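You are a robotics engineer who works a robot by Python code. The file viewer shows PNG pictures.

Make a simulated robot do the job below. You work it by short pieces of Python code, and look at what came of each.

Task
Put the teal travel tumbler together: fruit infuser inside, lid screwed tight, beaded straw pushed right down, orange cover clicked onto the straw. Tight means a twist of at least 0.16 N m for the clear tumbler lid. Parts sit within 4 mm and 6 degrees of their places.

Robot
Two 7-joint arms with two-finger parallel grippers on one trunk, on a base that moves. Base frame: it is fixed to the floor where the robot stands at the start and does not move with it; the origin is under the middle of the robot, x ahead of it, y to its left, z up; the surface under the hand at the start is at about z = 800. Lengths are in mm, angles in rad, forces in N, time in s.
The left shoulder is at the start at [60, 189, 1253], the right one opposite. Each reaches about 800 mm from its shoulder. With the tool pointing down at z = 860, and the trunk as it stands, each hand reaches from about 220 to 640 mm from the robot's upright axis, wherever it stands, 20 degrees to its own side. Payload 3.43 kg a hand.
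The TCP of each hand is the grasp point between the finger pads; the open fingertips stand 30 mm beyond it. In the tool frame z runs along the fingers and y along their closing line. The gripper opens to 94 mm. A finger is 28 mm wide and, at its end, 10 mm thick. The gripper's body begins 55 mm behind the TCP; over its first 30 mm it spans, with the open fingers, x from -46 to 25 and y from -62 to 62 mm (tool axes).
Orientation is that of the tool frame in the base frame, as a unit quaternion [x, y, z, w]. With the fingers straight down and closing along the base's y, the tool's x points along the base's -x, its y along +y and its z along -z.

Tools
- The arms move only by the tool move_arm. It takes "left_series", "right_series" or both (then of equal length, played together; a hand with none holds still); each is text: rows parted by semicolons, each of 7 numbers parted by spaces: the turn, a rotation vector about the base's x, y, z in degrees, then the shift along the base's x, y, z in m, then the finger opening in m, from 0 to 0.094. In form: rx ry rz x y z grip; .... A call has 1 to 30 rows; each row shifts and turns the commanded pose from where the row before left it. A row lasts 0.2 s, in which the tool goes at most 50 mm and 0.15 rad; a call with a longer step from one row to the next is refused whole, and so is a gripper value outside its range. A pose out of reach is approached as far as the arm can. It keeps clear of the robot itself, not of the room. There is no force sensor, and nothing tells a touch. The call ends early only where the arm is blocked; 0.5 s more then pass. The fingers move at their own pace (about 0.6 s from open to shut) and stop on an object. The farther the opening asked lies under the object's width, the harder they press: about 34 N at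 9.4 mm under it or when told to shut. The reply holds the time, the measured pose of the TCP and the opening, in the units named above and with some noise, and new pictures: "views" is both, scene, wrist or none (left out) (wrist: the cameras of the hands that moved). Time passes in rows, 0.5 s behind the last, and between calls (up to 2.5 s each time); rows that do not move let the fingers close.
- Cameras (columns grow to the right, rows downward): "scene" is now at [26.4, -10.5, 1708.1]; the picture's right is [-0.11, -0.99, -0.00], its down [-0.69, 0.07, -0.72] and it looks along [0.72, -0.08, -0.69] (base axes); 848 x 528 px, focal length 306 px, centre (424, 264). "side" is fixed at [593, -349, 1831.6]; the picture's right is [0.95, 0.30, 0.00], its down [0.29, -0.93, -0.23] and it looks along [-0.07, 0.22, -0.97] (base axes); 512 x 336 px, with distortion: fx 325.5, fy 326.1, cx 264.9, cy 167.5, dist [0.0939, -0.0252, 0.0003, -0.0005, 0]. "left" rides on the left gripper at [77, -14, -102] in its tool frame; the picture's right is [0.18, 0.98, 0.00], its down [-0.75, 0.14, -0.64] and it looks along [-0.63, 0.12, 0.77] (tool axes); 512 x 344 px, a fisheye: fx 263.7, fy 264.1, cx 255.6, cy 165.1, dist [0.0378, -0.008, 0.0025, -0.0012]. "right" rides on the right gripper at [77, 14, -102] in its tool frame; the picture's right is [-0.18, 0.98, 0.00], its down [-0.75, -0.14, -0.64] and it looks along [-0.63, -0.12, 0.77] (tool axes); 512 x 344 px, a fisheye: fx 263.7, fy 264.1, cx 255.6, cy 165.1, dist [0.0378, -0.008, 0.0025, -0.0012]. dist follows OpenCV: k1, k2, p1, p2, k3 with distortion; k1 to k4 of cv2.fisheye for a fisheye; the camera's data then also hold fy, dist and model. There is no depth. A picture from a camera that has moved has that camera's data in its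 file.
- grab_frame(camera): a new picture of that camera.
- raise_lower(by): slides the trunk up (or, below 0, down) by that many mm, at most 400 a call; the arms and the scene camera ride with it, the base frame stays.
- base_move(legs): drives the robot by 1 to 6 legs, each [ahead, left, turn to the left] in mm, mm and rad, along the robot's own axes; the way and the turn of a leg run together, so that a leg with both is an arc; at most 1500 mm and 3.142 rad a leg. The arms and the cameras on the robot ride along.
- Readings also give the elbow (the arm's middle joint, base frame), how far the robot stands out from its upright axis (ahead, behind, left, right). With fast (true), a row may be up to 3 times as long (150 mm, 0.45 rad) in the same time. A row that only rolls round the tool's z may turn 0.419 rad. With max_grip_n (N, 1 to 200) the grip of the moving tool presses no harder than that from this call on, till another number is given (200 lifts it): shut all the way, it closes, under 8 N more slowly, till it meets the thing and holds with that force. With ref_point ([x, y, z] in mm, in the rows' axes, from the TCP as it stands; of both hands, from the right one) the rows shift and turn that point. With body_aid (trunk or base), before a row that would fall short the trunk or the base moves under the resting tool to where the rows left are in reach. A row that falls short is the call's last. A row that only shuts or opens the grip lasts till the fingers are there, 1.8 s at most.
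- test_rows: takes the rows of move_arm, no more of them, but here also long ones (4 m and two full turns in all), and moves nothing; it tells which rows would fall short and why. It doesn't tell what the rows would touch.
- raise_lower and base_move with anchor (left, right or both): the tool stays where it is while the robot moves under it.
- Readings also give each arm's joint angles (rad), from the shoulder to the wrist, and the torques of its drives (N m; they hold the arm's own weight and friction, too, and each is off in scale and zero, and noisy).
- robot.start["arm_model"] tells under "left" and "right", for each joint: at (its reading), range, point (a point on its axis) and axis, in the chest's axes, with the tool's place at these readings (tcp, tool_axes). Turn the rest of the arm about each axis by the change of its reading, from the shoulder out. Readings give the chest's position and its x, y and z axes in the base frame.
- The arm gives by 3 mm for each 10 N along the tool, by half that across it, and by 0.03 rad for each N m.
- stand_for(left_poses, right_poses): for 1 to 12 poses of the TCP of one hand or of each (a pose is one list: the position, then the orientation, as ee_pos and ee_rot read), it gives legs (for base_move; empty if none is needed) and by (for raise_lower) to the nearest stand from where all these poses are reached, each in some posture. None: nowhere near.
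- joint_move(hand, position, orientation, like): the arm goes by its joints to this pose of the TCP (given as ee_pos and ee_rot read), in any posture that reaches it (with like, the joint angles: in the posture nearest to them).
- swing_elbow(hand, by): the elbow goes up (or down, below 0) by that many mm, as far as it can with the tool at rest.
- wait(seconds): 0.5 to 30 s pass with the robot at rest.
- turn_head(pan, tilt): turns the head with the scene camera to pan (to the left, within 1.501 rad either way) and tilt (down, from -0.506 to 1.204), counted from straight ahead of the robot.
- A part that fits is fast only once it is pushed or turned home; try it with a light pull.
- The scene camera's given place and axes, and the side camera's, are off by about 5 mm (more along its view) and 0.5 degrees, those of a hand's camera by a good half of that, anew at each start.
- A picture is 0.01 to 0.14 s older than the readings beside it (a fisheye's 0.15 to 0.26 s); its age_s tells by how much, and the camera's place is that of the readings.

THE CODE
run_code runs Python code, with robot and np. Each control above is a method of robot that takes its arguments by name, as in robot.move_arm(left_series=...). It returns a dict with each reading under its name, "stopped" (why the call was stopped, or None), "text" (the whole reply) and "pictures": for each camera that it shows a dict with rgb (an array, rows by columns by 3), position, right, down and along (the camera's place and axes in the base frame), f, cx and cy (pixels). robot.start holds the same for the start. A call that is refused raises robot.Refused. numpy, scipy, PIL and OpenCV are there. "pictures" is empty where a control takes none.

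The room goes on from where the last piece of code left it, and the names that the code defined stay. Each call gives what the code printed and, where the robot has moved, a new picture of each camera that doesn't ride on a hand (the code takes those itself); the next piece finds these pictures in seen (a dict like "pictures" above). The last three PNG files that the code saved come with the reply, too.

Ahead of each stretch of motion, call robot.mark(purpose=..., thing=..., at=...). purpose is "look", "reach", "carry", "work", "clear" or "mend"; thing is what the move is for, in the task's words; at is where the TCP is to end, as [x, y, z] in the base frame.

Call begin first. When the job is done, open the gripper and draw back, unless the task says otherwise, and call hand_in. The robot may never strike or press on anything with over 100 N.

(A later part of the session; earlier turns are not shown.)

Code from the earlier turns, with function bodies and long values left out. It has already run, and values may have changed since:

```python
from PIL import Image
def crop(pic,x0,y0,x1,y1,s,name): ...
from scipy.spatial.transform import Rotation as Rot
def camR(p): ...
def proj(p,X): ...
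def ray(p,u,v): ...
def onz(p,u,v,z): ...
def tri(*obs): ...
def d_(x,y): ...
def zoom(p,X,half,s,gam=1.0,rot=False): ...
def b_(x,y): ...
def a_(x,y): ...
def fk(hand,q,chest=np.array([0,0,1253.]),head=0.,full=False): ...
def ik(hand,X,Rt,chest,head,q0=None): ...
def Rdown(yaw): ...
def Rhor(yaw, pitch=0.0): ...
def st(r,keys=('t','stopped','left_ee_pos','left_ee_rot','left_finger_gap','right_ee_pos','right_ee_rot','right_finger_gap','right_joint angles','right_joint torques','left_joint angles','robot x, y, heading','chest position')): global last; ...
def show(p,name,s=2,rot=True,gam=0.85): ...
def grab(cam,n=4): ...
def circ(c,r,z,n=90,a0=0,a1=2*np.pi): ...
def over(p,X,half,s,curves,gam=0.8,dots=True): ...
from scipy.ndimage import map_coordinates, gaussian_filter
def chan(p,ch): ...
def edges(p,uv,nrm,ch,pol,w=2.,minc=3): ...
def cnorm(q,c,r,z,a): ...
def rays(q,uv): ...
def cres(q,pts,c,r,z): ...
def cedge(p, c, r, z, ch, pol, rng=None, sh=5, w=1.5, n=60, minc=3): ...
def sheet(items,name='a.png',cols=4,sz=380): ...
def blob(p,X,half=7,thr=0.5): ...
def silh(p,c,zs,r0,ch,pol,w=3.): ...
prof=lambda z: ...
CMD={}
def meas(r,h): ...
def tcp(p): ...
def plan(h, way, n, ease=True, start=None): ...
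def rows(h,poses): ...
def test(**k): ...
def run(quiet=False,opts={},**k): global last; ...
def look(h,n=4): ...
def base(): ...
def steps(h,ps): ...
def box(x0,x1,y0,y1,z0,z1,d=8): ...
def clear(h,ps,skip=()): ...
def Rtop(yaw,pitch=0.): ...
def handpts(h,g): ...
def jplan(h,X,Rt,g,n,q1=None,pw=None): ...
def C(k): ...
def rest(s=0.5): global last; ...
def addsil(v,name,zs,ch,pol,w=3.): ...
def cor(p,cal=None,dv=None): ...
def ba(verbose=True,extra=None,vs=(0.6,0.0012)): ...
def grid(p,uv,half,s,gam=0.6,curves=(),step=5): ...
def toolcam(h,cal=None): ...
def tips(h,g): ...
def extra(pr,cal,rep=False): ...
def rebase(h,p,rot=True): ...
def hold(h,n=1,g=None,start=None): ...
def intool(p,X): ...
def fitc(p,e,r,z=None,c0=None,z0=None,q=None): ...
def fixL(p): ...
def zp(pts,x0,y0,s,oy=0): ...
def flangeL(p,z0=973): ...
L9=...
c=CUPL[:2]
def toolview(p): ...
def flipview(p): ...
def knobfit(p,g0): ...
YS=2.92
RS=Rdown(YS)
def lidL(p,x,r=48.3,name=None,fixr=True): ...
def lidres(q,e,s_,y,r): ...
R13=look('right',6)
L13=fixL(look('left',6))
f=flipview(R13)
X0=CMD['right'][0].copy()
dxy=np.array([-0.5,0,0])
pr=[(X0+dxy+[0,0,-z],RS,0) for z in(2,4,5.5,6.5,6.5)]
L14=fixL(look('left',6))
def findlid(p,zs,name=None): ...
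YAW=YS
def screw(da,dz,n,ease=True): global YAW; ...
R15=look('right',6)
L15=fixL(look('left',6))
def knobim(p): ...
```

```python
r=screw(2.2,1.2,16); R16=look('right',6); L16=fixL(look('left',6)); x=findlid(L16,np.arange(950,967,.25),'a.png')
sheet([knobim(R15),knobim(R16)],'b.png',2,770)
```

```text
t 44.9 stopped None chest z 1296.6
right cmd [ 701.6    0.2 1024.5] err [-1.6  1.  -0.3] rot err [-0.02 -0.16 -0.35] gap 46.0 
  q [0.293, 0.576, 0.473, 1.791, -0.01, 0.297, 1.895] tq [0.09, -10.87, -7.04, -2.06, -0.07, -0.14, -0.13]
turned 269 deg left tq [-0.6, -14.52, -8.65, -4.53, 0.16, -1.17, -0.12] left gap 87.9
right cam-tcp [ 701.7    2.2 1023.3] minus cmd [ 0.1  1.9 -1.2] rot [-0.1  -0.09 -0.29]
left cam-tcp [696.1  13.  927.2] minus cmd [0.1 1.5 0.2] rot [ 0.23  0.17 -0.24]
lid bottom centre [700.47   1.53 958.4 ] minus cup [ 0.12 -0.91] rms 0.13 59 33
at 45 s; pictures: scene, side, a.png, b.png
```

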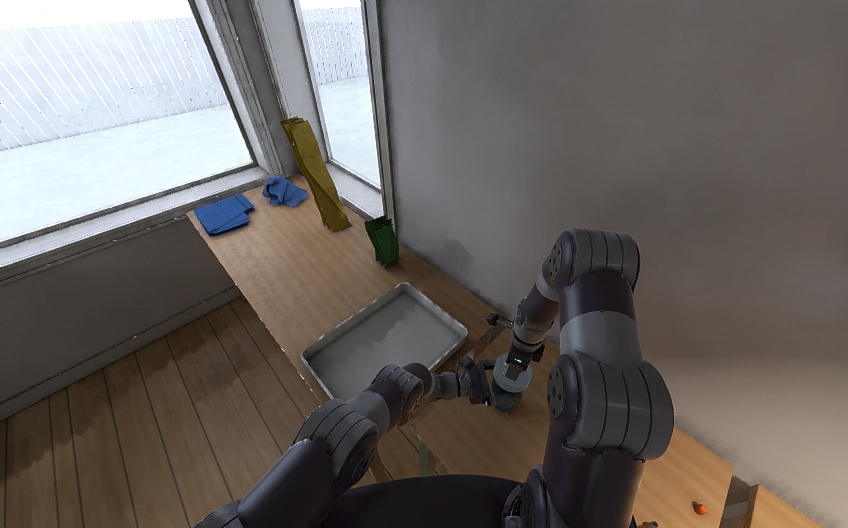

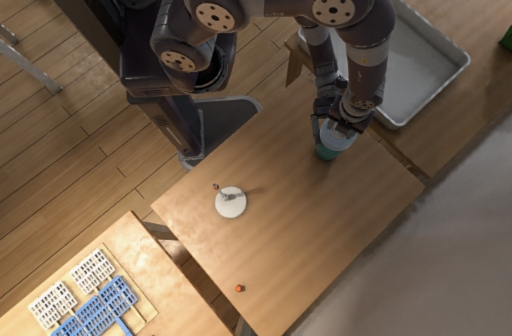

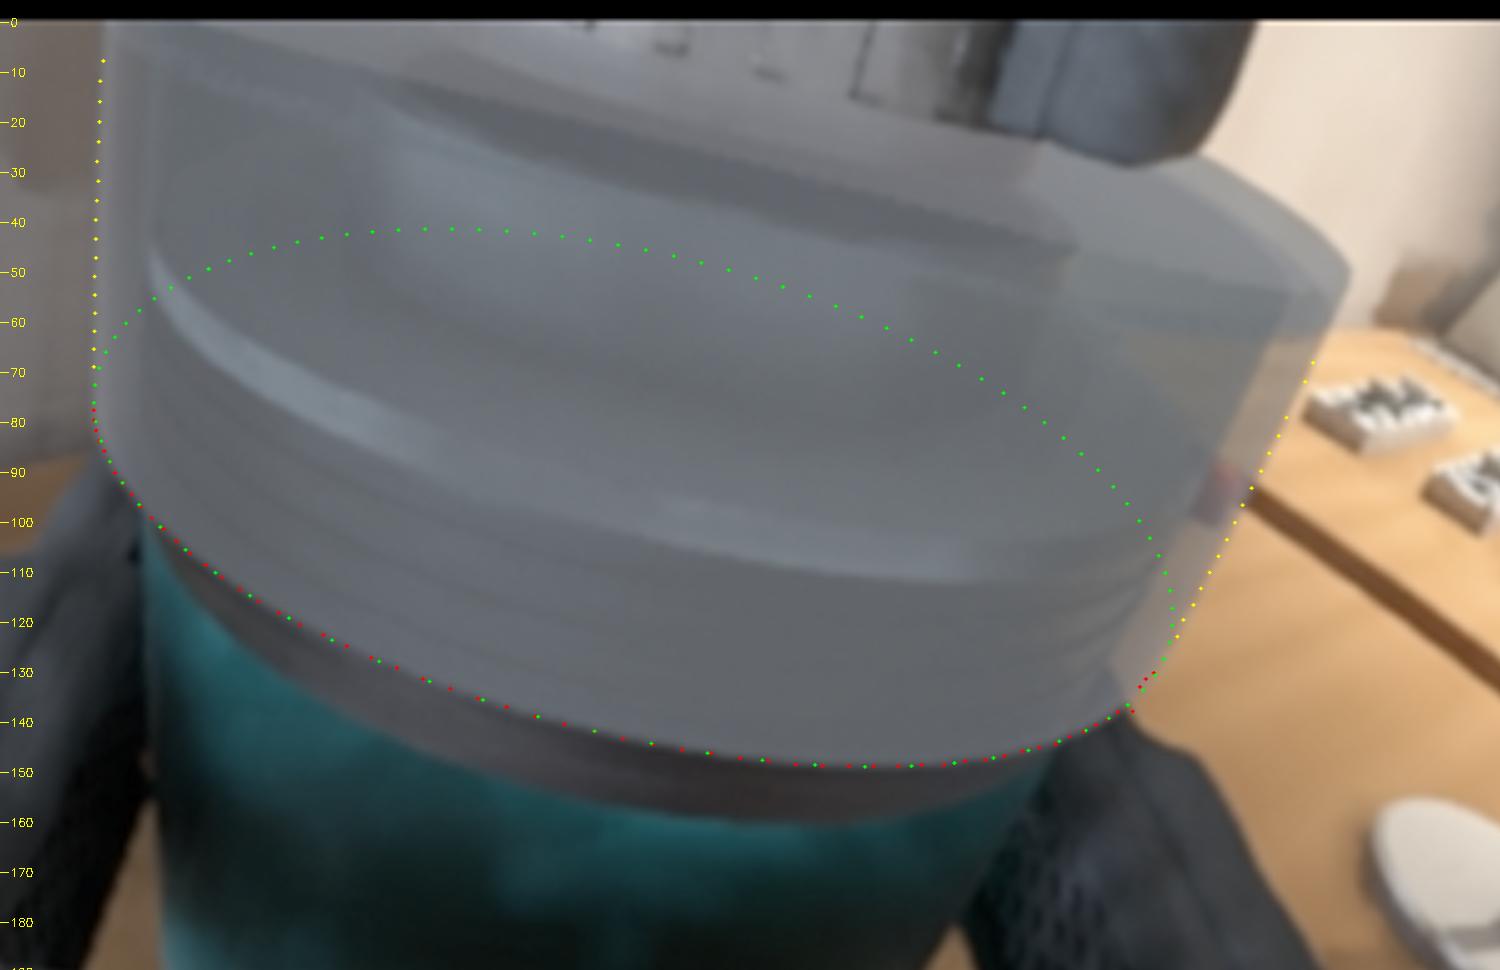

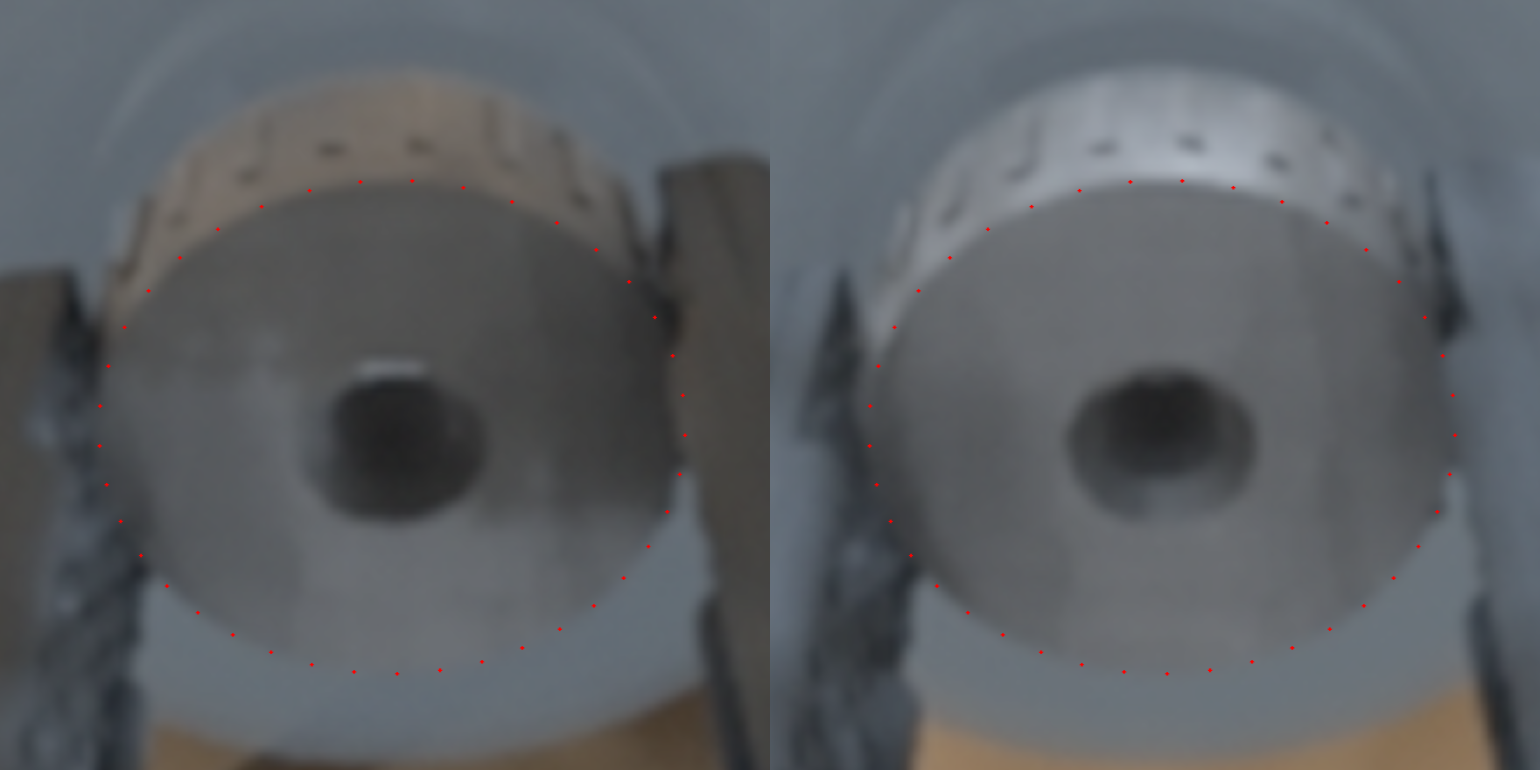

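```python
for da in(0.35,0.35,0.35):
    r=screw(da,0.2,3); Lx=fixL(grab('left',4)); x=findlid(Lx,np.arange(950,967,.25))
    if abs(r['right_joint torques'][6]+0.16)>0.3: break
R17=look('right',6); L17=fixL(look('left',6)); x=findlid(L17,np.arange(950,967,.25),'a.png')
sheet([knobim(R16),knobim(R17)],'b.png',2,770)
```

```text
t 45.8 stopped None chest z 1296.6
right cmd [ 701.6    0.2 1024.3] err [-2.1  1.  -0.3] rot err [-0.08 -0.57 -0.32] gap 46.0 
  q [0.293, 0.571, 0.48, 1.792, -0.014, 0.291, 2.246] tq [0.17, -10.93, -6.29, -1.06, 0.03, 0.26, -0.14]
turned 289 deg left tq [0.14, -14.66, -8.6, -4.61, 0.46, -0.97, -0.07] left gap 87.9
lid bottom centre [700.55   1.34 958.08] minus cup [ 0.2 -1.1] rms 0.17 60 33
t 46.7 stopped None chest z 1296.7
right cmd [ 701.6    0.2 1024.1] err [-1.3 -0.7 -0.1] rot err [-0.11 -0.4   0.01] gap 46.0 
  q [0.293, 0.571, 0.482, 1.791, -0.014, 0.29, 2.592] tq [0.64, -9.22, -5.16, -0.9, 0.09, 0.27, -0.16]
turned 309 deg left tq [0.01, -15.52, -8.94, -4.41, 0.52, -0.88, -0.11] left gap 87.9
lid bottom centre [700.47   1.53 958.  ] minus cup [ 0.11 -0.9 ] rms 0.13 58 33
t 47.6 stopped None chest z 1296.6
right cmd [ 701.6    0.2 1023.9] err [-0.8 -1.  -0.2] rot err [-0.08 -0.24  0.09] gap 46.0 
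  q [0.295, 0.571, 0.485, 1.785, -0.012, 0.295, 2.937] tq [0.61, -10.63, -6.57, -1.46, 0.11, 0.04, -0.13]
turned 329 deg left tq [0.42, -15.2, -8.77, -4.42, 0.55, -0.93, -0.1] left gap 87.9
lid bottom centre [700.47   1.46 957.78] minus cup [ 0.12 -0.97] rms 0.14 58 33
right cam-tcp [ 701.4    1.7 1024. ] minus cmd [-0.2  1.5  0.1] rot [-0.16 -0.26  0.25]
left cam-tcp [696.2  13.3 928.8] minus cmd [0.2 1.8 1.8] rot [ 0.4   0.06 -0.26]
lid bottom centre [700.47   1.47 957.78] minus cup [ 0.12 -0.96] rms 0.12 58 33
at 48 s; pictures: scene, side, a.png, b.png
```

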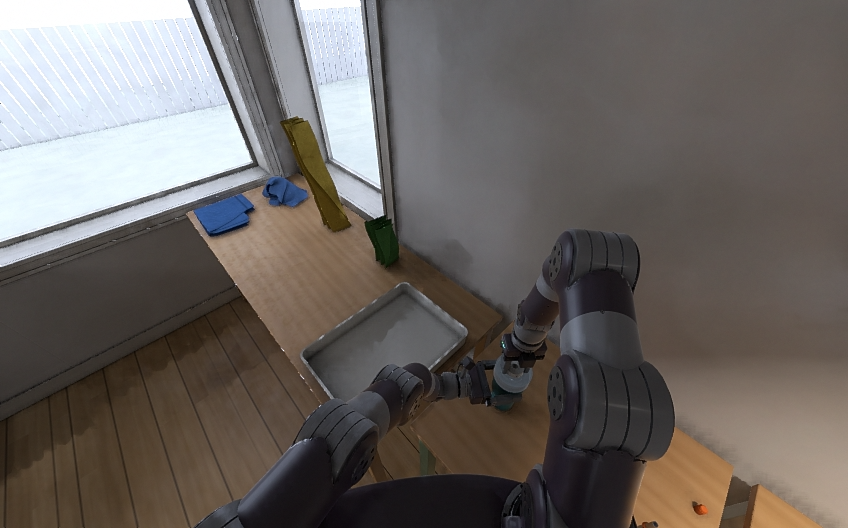

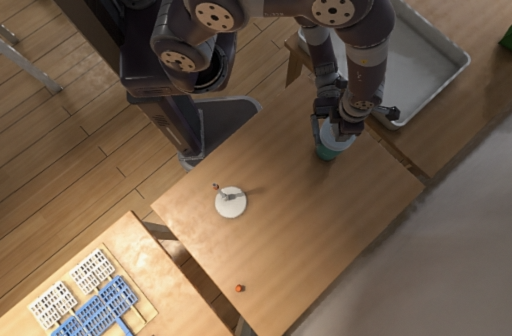

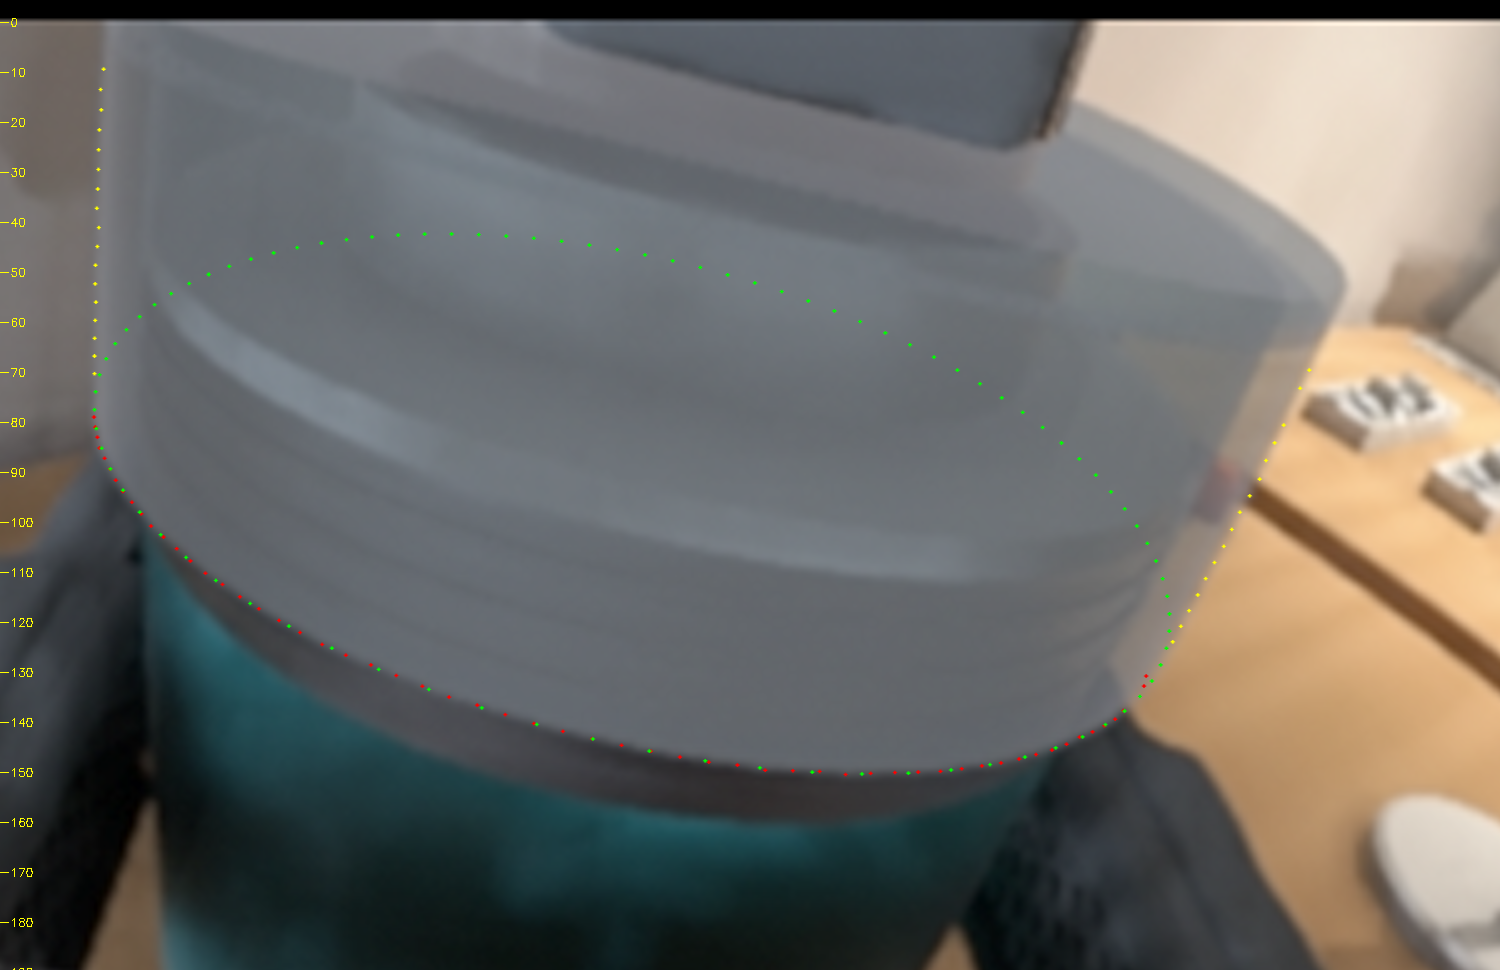

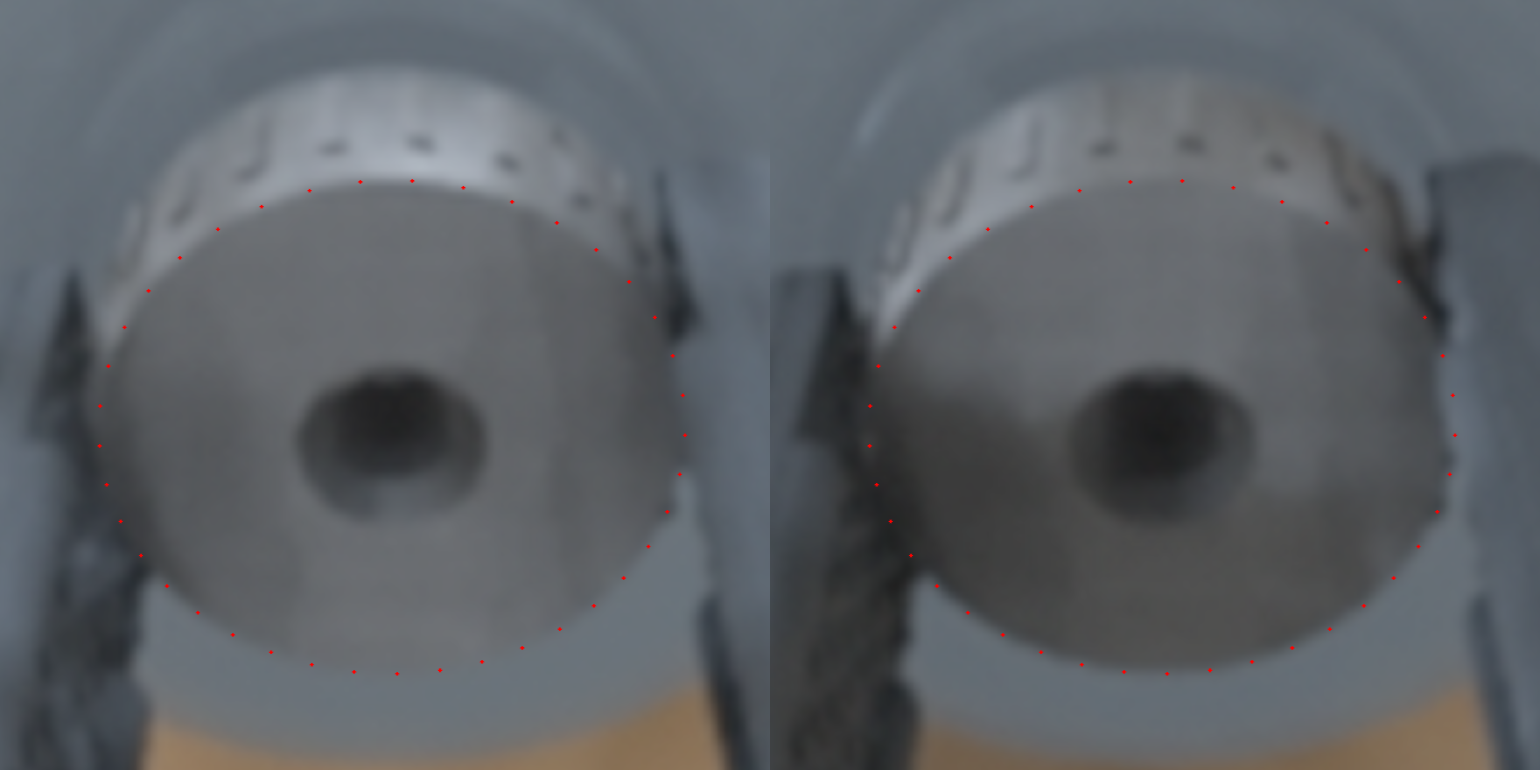

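```python
X0=CMD['right'][0]+[0,0,1.8]
v=np.array([.5]+[1]*8+[.5]); t=np.cumsum(v)/v.sum()
pr=[(X0,Rdown(YAW),60)]*3+[(X0,Rdown(YAW+np.pi*s),60) for s in t]; YAW+=np.pi; YS+=np.pi
pr+=[(X0,Rdown(YAW),60)]+[(X0,Rdown(YAW),0)]*4
r=run(right=pr,opts=dict(fast=True))
R18=look('right',6); L18=fixL(look('left',6)); x=findlid(L18,np.arange(950,967,.25))
sheet([knobim(R17),knobim(R18)],'b.png',2,770)
```

```text
t 52.0 stopped None chest z 1296.3
right cmd [ 701.6    0.2 1025.7] err [-0.8 -0.5 -1.5] rot err [-0.04  0.23 -0.02] gap 46.0 
  q [0.295, 0.562, 0.503, 1.768, -0.003, 0.312, -0.209] tq [0.15, -12.25, -7.71, -2.56, -0.02, -0.03, -0.15]
right cam-tcp [ 700.2    2.7 1022.7] minus cmd [-1.4  2.4 -3. ] rot [-0.07  0.12  0.01]
left cam-tcp [696.3  13.8 928.8] minus cmd [0.3 2.3 1.8] rot [ 0.32  0.14 -0.18]
lid bottom centre [700.51   1.46 957.77] minus cup [ 0.16 -0.98] rms 0.13 58 33
at 52 s; pictures: scene, side, b.png
```

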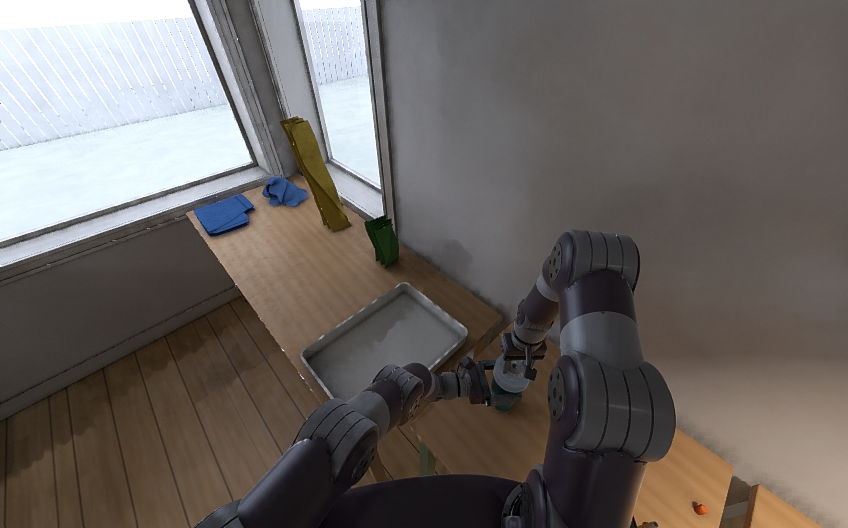

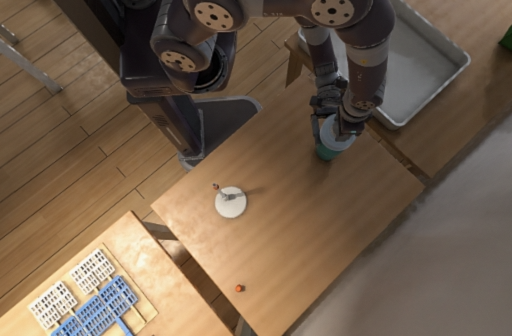

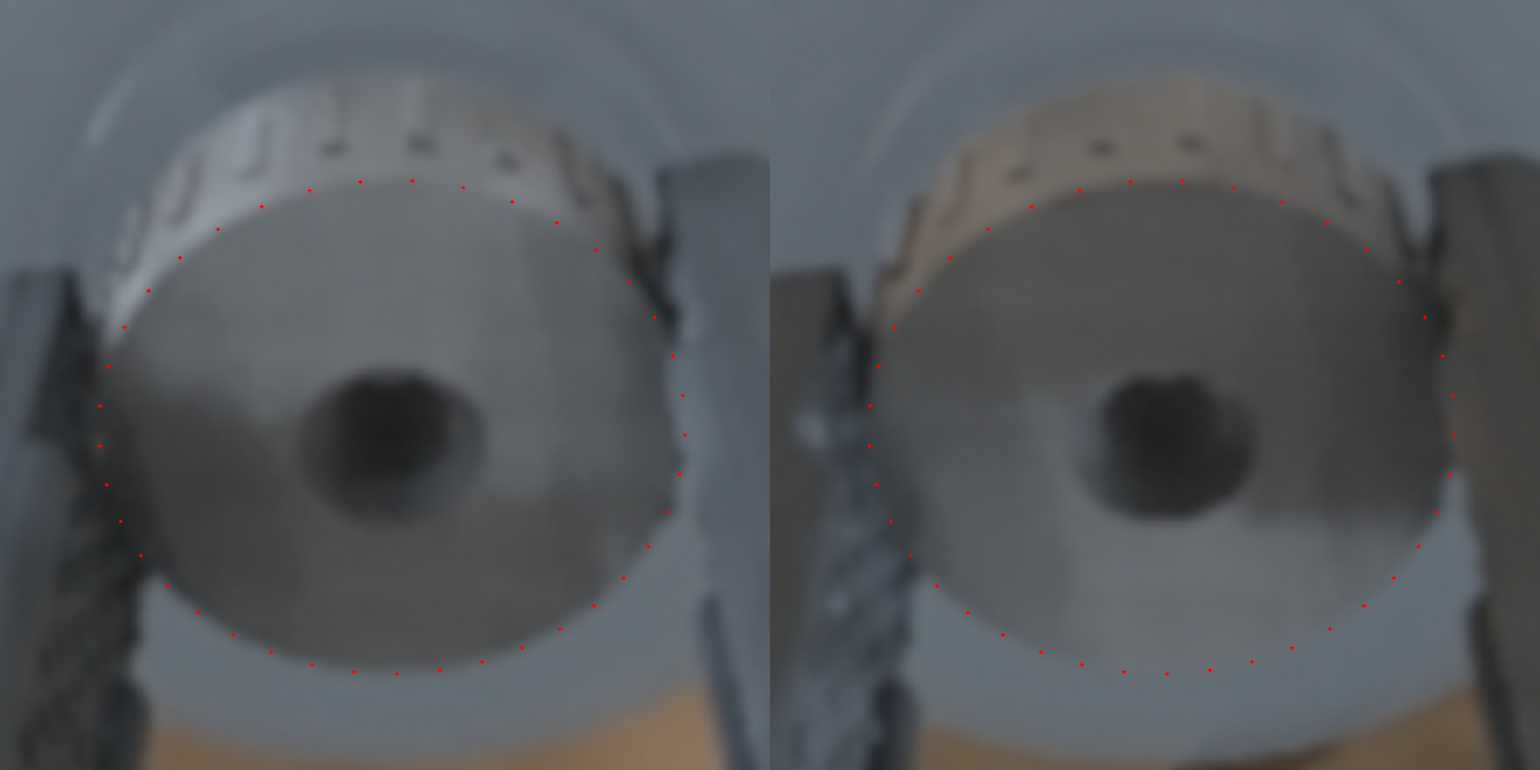

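```python
for i in range(9):
    r=screw(0.33,0.35 if i<3 else 0.2,3); Lx=fixL(grab('left',4)); x=findlid(Lx,np.arange(950,967,.25))
    if abs(r['right_joint torques'][6]+0.15)>0.12: break
R19=look('right',6); L19=fixL(look('left',6)); x=findlid(L19,np.arange(950,967,.25),'a.png')
sheet([knobim(R18),knobim(R19)],'b.png',2,770)
```

```text
t 53.0 stopped None chest z 1298.5
right cmd [ 701.6    0.2 1025.4] err [-0.8 -0.  -1.4] rot err [-0.11  0.23  0.02] gap 46.0 
  q [0.295, 0.592, 0.461, 1.794, -0.003, 0.297, 0.119] tq [0.05, -12.67, -7.6, -2.1, 0.12, -0.15, -0.11]
turned 348 deg left tq [-0.88, -16.84, -9.58, -4.94, 0.38, -1.42, -0.34] left gap 87.9
lid bottom centre [700.52   1.44 957.55] minus cup [ 0.17 -1.  ] rms 0.14 57 32
t 53.9 stopped None chest z 1298.4
right cmd [ 701.6    0.2 1025. ] err [-0.9 -0.1 -1.2] rot err [-0.02 -0.11  0.15] gap 46.0 
  q [0.295, 0.586, 0.468, 1.796, -0.005, 0.288, 0.45] tq [-0.62, -12.58, -7.53, -1.74, -0.05, -0.14, -0.11]
turned 367 deg left tq [-0.6, -16.83, -10.47, -5.73, 0.52, -1.81, -0.25] left gap 87.9
lid bottom centre [700.5    1.44 957.31] minus cup [ 0.15 -0.99] rms 0.14 57 33
t 54.8 stopped None chest z 1298.5
right cmd [ 701.6    0.2 1024.6] err [-1.1 -0.5 -1.1] rot err [ 0.14 -0.29  0.08] gap 46.0 
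  q [0.297, 0.583, 0.473, 1.796, -0.002, 0.283, 0.777] tq [0.6, -12.24, -6.71, -1.4, 0.0, 0.0, -0.16]
turned 386 deg left tq [-0.19, -17.15, -10.57, -5.7, 0.59, -1.74, -0.18] left gap 87.9
lid bottom centre [700.53   1.43 957.07] minus cup [ 0.18 -1.  ] rms 0.14 58 33
t 55.7 stopped None chest z 1298.5
right cmd [ 701.6    0.2 1024.4] err [-1.6 -1.4 -0.9] rot err [-0.06 -0.1  -0.22] gap 46.0 
  q [0.297, 0.586, 0.473, 1.789, 0.002, 0.29, 1.103] tq [0.53, -11.36, -6.47, -1.62, 0.03, -0.16, -0.06]
turned 405 deg left tq [0.09, -17.17, -10.46, -5.6, 0.71, -1.76, -0.23] left gap 88.1
lid bottom centre [700.65   1.32 956.77] minus cup [ 0.3  -1.11] rms 0.16 58 33
t 56.6 stopped None chest z 1298.4
right cmd [ 701.6    0.2 1024.2] err [-1.8 -1.2 -0.9] rot err [ 0.13 -0.39  0.01] gap 46.0 
  q [0.297, 0.581, 0.478, 1.791, 0.002, 0.283, 1.431] tq [0.43, -12.26, -7.18, -1.28, -0.13, 0.18, -0.15]
turned 424 deg left tq [0.01, -17.2, -10.33, -5.45, 0.8, -1.63, -0.15] left gap 88.1
lid bottom centre [700.72   1.23 956.53] minus cup [ 0.37 -1.2 ] rms 0.15 58 34
t 57.5 stopped None chest z 1298.5
right cmd [ 701.6    0.2 1024. ] err [-1.5 -0.2 -2.1] rot err [-0.35 -0.47 -0.25] gap 46.0 
  q [0.291, 0.581, 0.48, 1.787, -0.017, 0.284, 1.789] tq [-0.28, -11.95, -7.2, -1.55, -0.04, -0.06, -0.19]
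turned 443 deg left tq [-0.76, -17.03, -10.47, -5.67, 0.55, -1.59, -0.21] left gap 88.1
lid bottom centre [700.72   1.28 956.42] minus cup [ 0.37 -1.15] rms 0.13 57 34
t 58.6 stopped None chest z 1298.5
right cmd [ 701.6    0.2 1023.8] err [-1.6 -0.7 -2.2] rot err [-0.07 -0.32 -0.15] gap 46.0 
  q [0.293, 0.585, 0.48, 1.784, -0.014, 0.29, 2.112] tq [-0.37, -12.38, -7.35, -1.65, 0.16, 0.15, -0.2]
turned 462 deg left tq [-0.75, -16.63, -9.5, -4.8, 0.54, -1.2, -0.24] left gap 88.1
lid bottom centre [700.79   1.13 956.16] minus cup [ 0.44 -1.3 ] rms 0.17 57 34
t 59.5 stopped None chest z 1298.5
right cmd [ 701.6    0.2 1023.6] err [-1.4 -0.6 -2.2] rot err [-0.06 -0.15  0.08] gap 46.0 
  q [0.293, 0.583, 0.483, 1.78, -0.014, 0.29, 2.438] tq [-0.43, -11.08, -6.38, -1.18, 0.2, 0.0, -0.24]
turned 481 deg left tq [-1.16, -16.28, -9.71, -5.1, 0.38, -1.14, -0.21] left gap 88.1
lid bottom centre [700.74   1.23 955.98] minus cup [ 0.39 -1.2 ] rms 0.19 58 34
t 60.5 stopped None chest z 1297.0
right cmd [ 701.6    0.2 1023.4] err [-1.9 -0.3 -1.8] rot err [-0.17 -0.28  0.19] gap 46.0 
  q [0.295, 0.579, 0.489, 1.782, -0.01, 0.283, 2.763] tq [0.14, -10.1, -6.39, -1.03, 0.11, 0.46, -0.13]
turned 500 deg left tq [-0.56, -16.59, -9.73, -4.75, 0.51, -1.01, -0.06] left gap 88.1
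lid bottom centre [700.8    1.1  955.63] minus cup [ 0.45 -1.33] rms 0.18 58 34
right cam-tcp [ 700.5    0.6 1022.2] minus cmd [-1.1  0.4 -1.3] rot [-0.01 -0.32  0.16]
left cam-tcp [696.1  12.8 928.3] minus cmd [0.1 1.3 1.3] rot [ 0.25 -0.18 -0.19]
lid bottom centre [700.8    1.1  955.63] minus cup [ 0.45 -1.33] rms 0.17 58 34
at 60 s; pictures: scene, side, a.png, b.png
```

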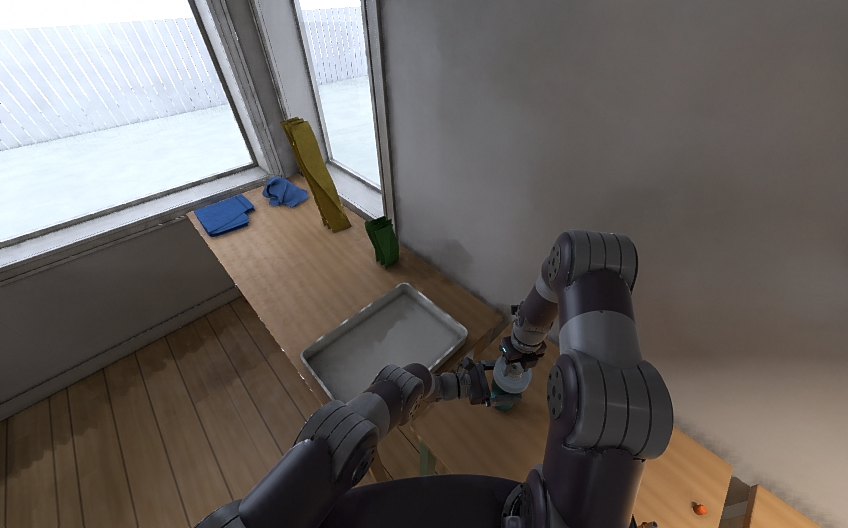

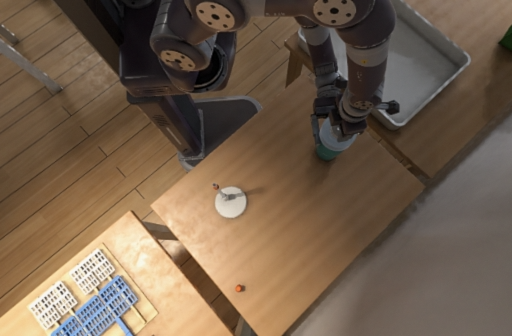

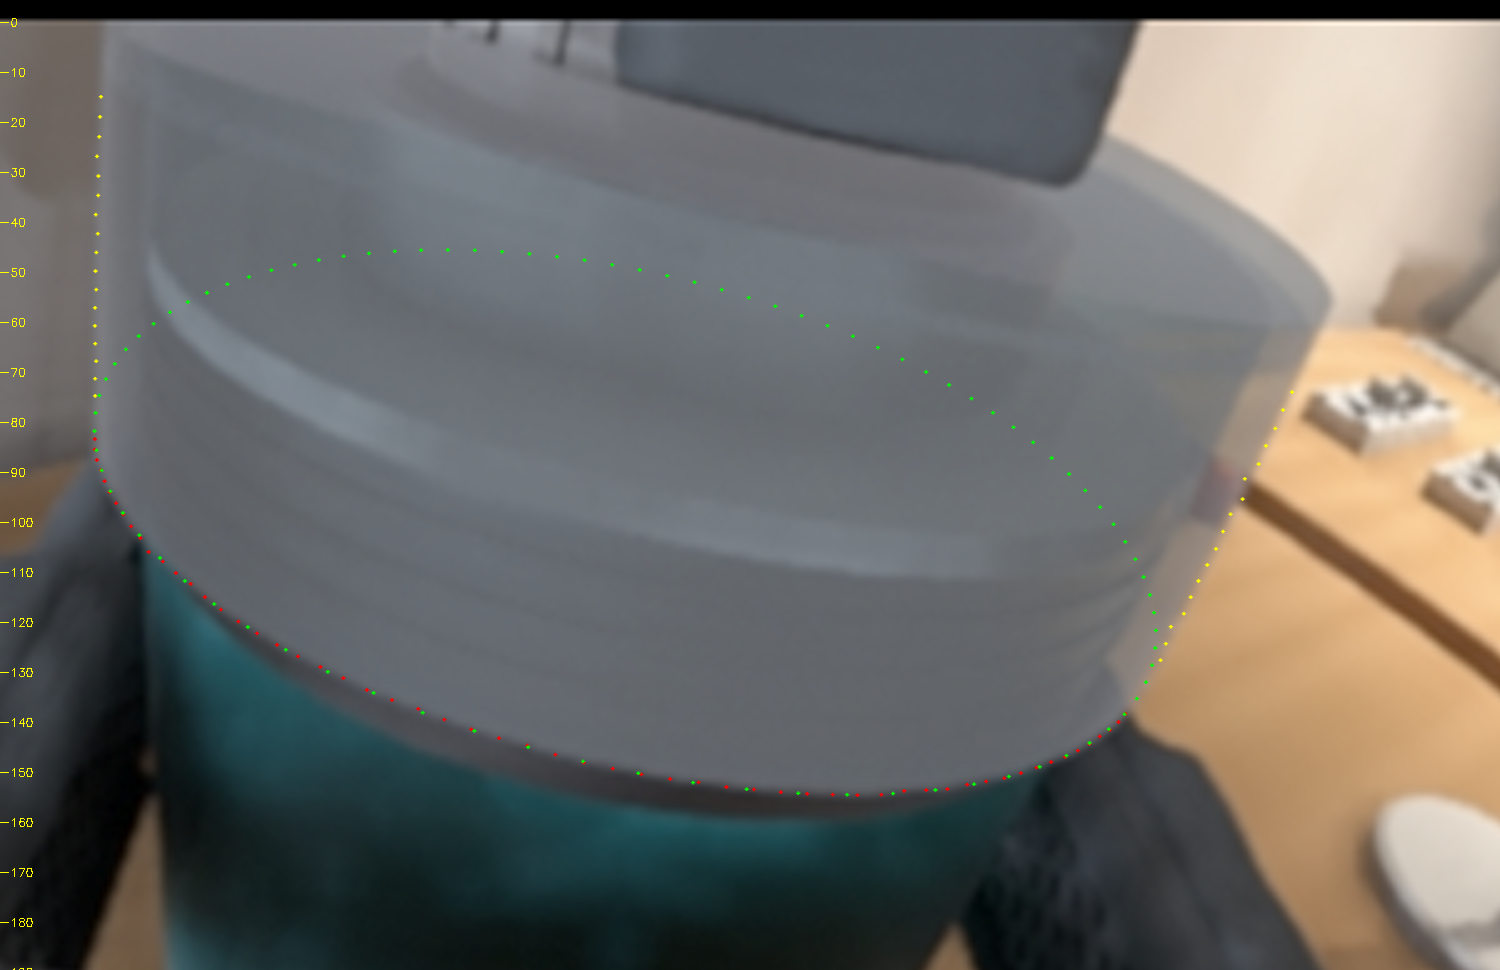

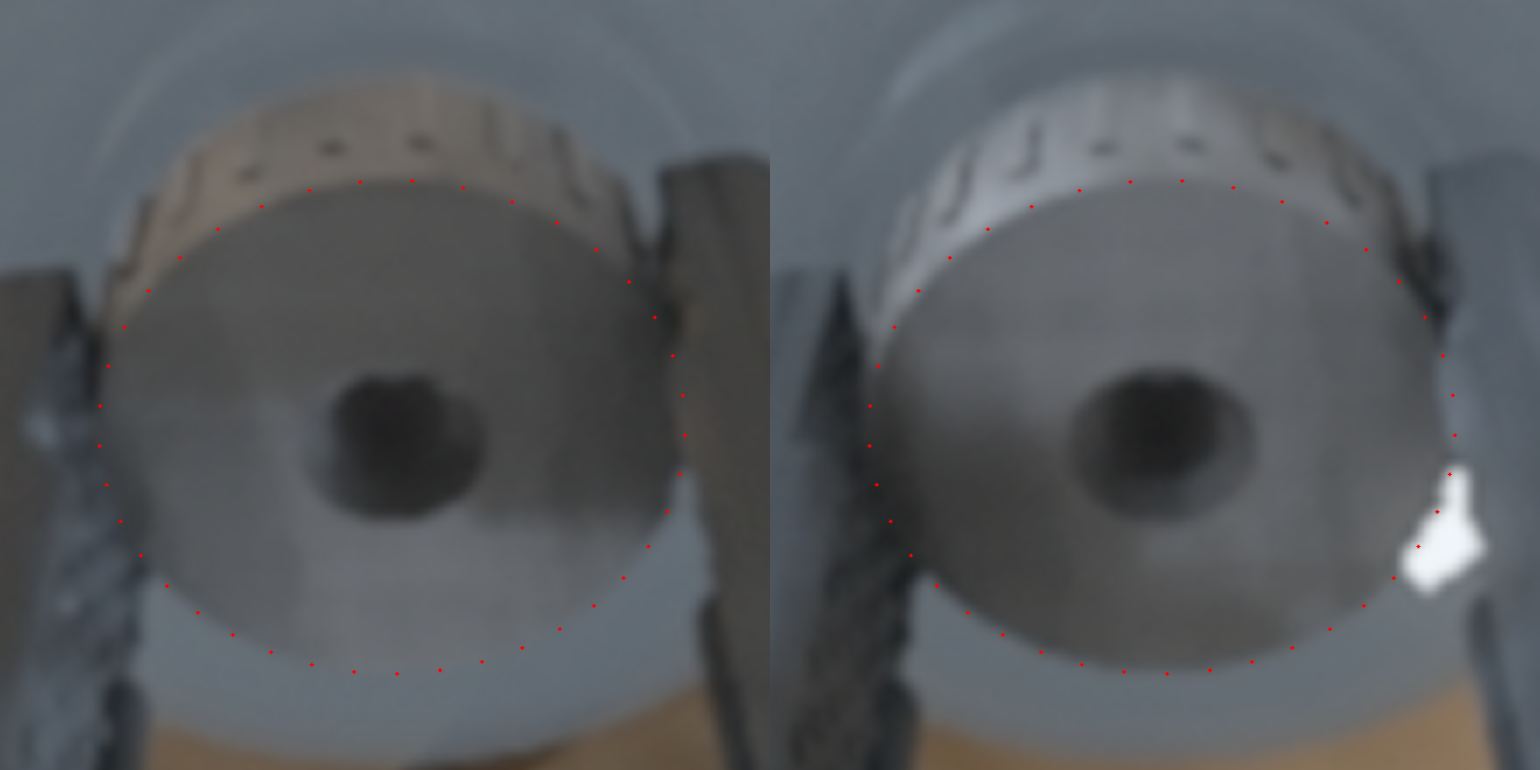

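```python
x0=np.array([*c,984.5])
for sh in(4,0):
    e=cedge(L9,x0[:2],25.6,x0[2],'L',1,rng=(-100,100),sh=sh,w=1.5,n=40); x0,rms=fitc(L9,e,25.6,None,c,984.5)
print('collar top',x0,rms)
X0=CMD['right'][0]+[0,0,0.6]
v=np.array([.5]+[1]*8+[.5]); t=np.cumsum(v)/v.sum()
pr=[(X0,Rdown(YAW),60)]*3+[(X0,Rdown(YAW+np.pi*s),60) for s in t]; YAW+=np.pi; YS+=np.pi
pr+=[(X0,Rdown(YAW),60)]+[(X0,Rdown(YAW),0)]*4
r=run(right=pr,opts=dict(fast=True)); R20=look('right',6); its=[knobim(R20)]
for i in range(4):
    r=screw(0.4,0.3,3); Lx=fixL(grab('left',4)); x=findlid(Lx,np.arange(950,967,.25)); R21=grab('right',4); its.append(knobim(R21))
    if abs(r['right_joint torques'][6]+0.15)>0.14: break
L21=Lx; x=findlid(L21,np.arange(950,967,.25),'a.png')
sheet(its,'b.png',3,520)
```

```text
collar top [701.26   2.38 985.06] 0.1845038874210031
t 65.3 stopped None chest z 1297.0
right cmd [ 701.6    0.2 1024. ] err [-0.4 -0.1 -3.5] rot err [ 0.03 -0.11  0.08] gap 46.0 
  q [0.297, 0.571, 0.511, 1.759, 0.0, 0.297, -0.389] tq [0.19, -11.64, -7.06, -1.77, -0.13, 0.4, -0.12]
right cam-tcp [ 701.2    2.1 1021.3] minus cmd [-0.4  1.9 -2.8] rot [0.02 0.01 0.15]
t 66.3 stopped None chest z 1297.0
right cmd [ 701.6    0.2 1023.7] err [-0.3 -0.1 -3.4] rot err [-0.    0.11  0.05] gap 46.0 
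  q [0.297, 0.571, 0.513, 1.758, -0.005, 0.3, 0.017] tq [-0.31, -11.22, -7.44, -1.4, -0.09, 0.32, -0.12]
turned 523 deg left tq [-0.59, -15.55, -8.6, -4.2, 0.48, -0.87, -0.14] left gap 88.1
lid bottom centre [700.78   1.12 955.46] minus cup [ 0.43 -1.31] rms 0.20 58 34
t 67.4 stopped None chest z 1297.0
right cmd [ 701.6    0.2 1023.4] err [-1.5 -1.4 -1.5] rot err [-0.05 -0.34 -0.15] gap 46.0 
  q [0.295, 0.565, 0.518, 1.759, -0.009, 0.293, 0.424] tq [-0.39, -11.49, -6.27, -0.65, 0.05, 0.6, -0.14]
turned 545 deg left tq [-0.19, -15.45, -8.76, -4.52, 0.81, -0.58, -0.09] left gap 88.1
lid bottom centre [700.75   1.17 955.28] minus cup [ 0.39 -1.26] rms 0.17 59 33
t 68.3 stopped None chest z 1297.0
right cmd [ 701.6    0.2 1023.1] err [-1.8 -1.4 -1.4] rot err [ 0.07 -0.15  0.21] gap 46.0 
  q [0.297, 0.565, 0.522, 1.758, -0.002, 0.293, 0.812] tq [-0.97, -11.19, -6.74, -0.5, 0.17, 0.66, -0.15]
turned 568 deg left tq [-0.39, -15.16, -9.03, -4.66, 0.57, -0.55, 0.01] left gap 88.1
lid bottom centre [700.76   1.16 954.91] minus cup [ 0.41 -1.27] rms 0.18 59 34
t 69.2 stopped None chest z 1297.0
right cmd [ 701.6    0.2 1022.8] err [-1.7  1.3 -2.9] rot err [-0.22 -0.13  0.14] gap 46.0 
  q [0.293, 0.565, 0.524, 1.754, -0.014, 0.295, 1.225] tq [-0.64, -11.61, -6.75, -1.04, 0.2, 0.41, -0.15]
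turned 591 deg left tq [-1.26, -15.65, -8.73, -4.28, 0.46, -0.68, -0.18] left gap 88.1
lid bottom centre [700.75   1.18 954.59] minus cup [ 0.4  -1.25] rms 0.18 59 34
lid bottom centre [700.75   1.18 954.59] minus cup [ 0.4  -1.25] rms 0.18 59 34
at 69 s; pictures: scene, side, a.png, b.png
```

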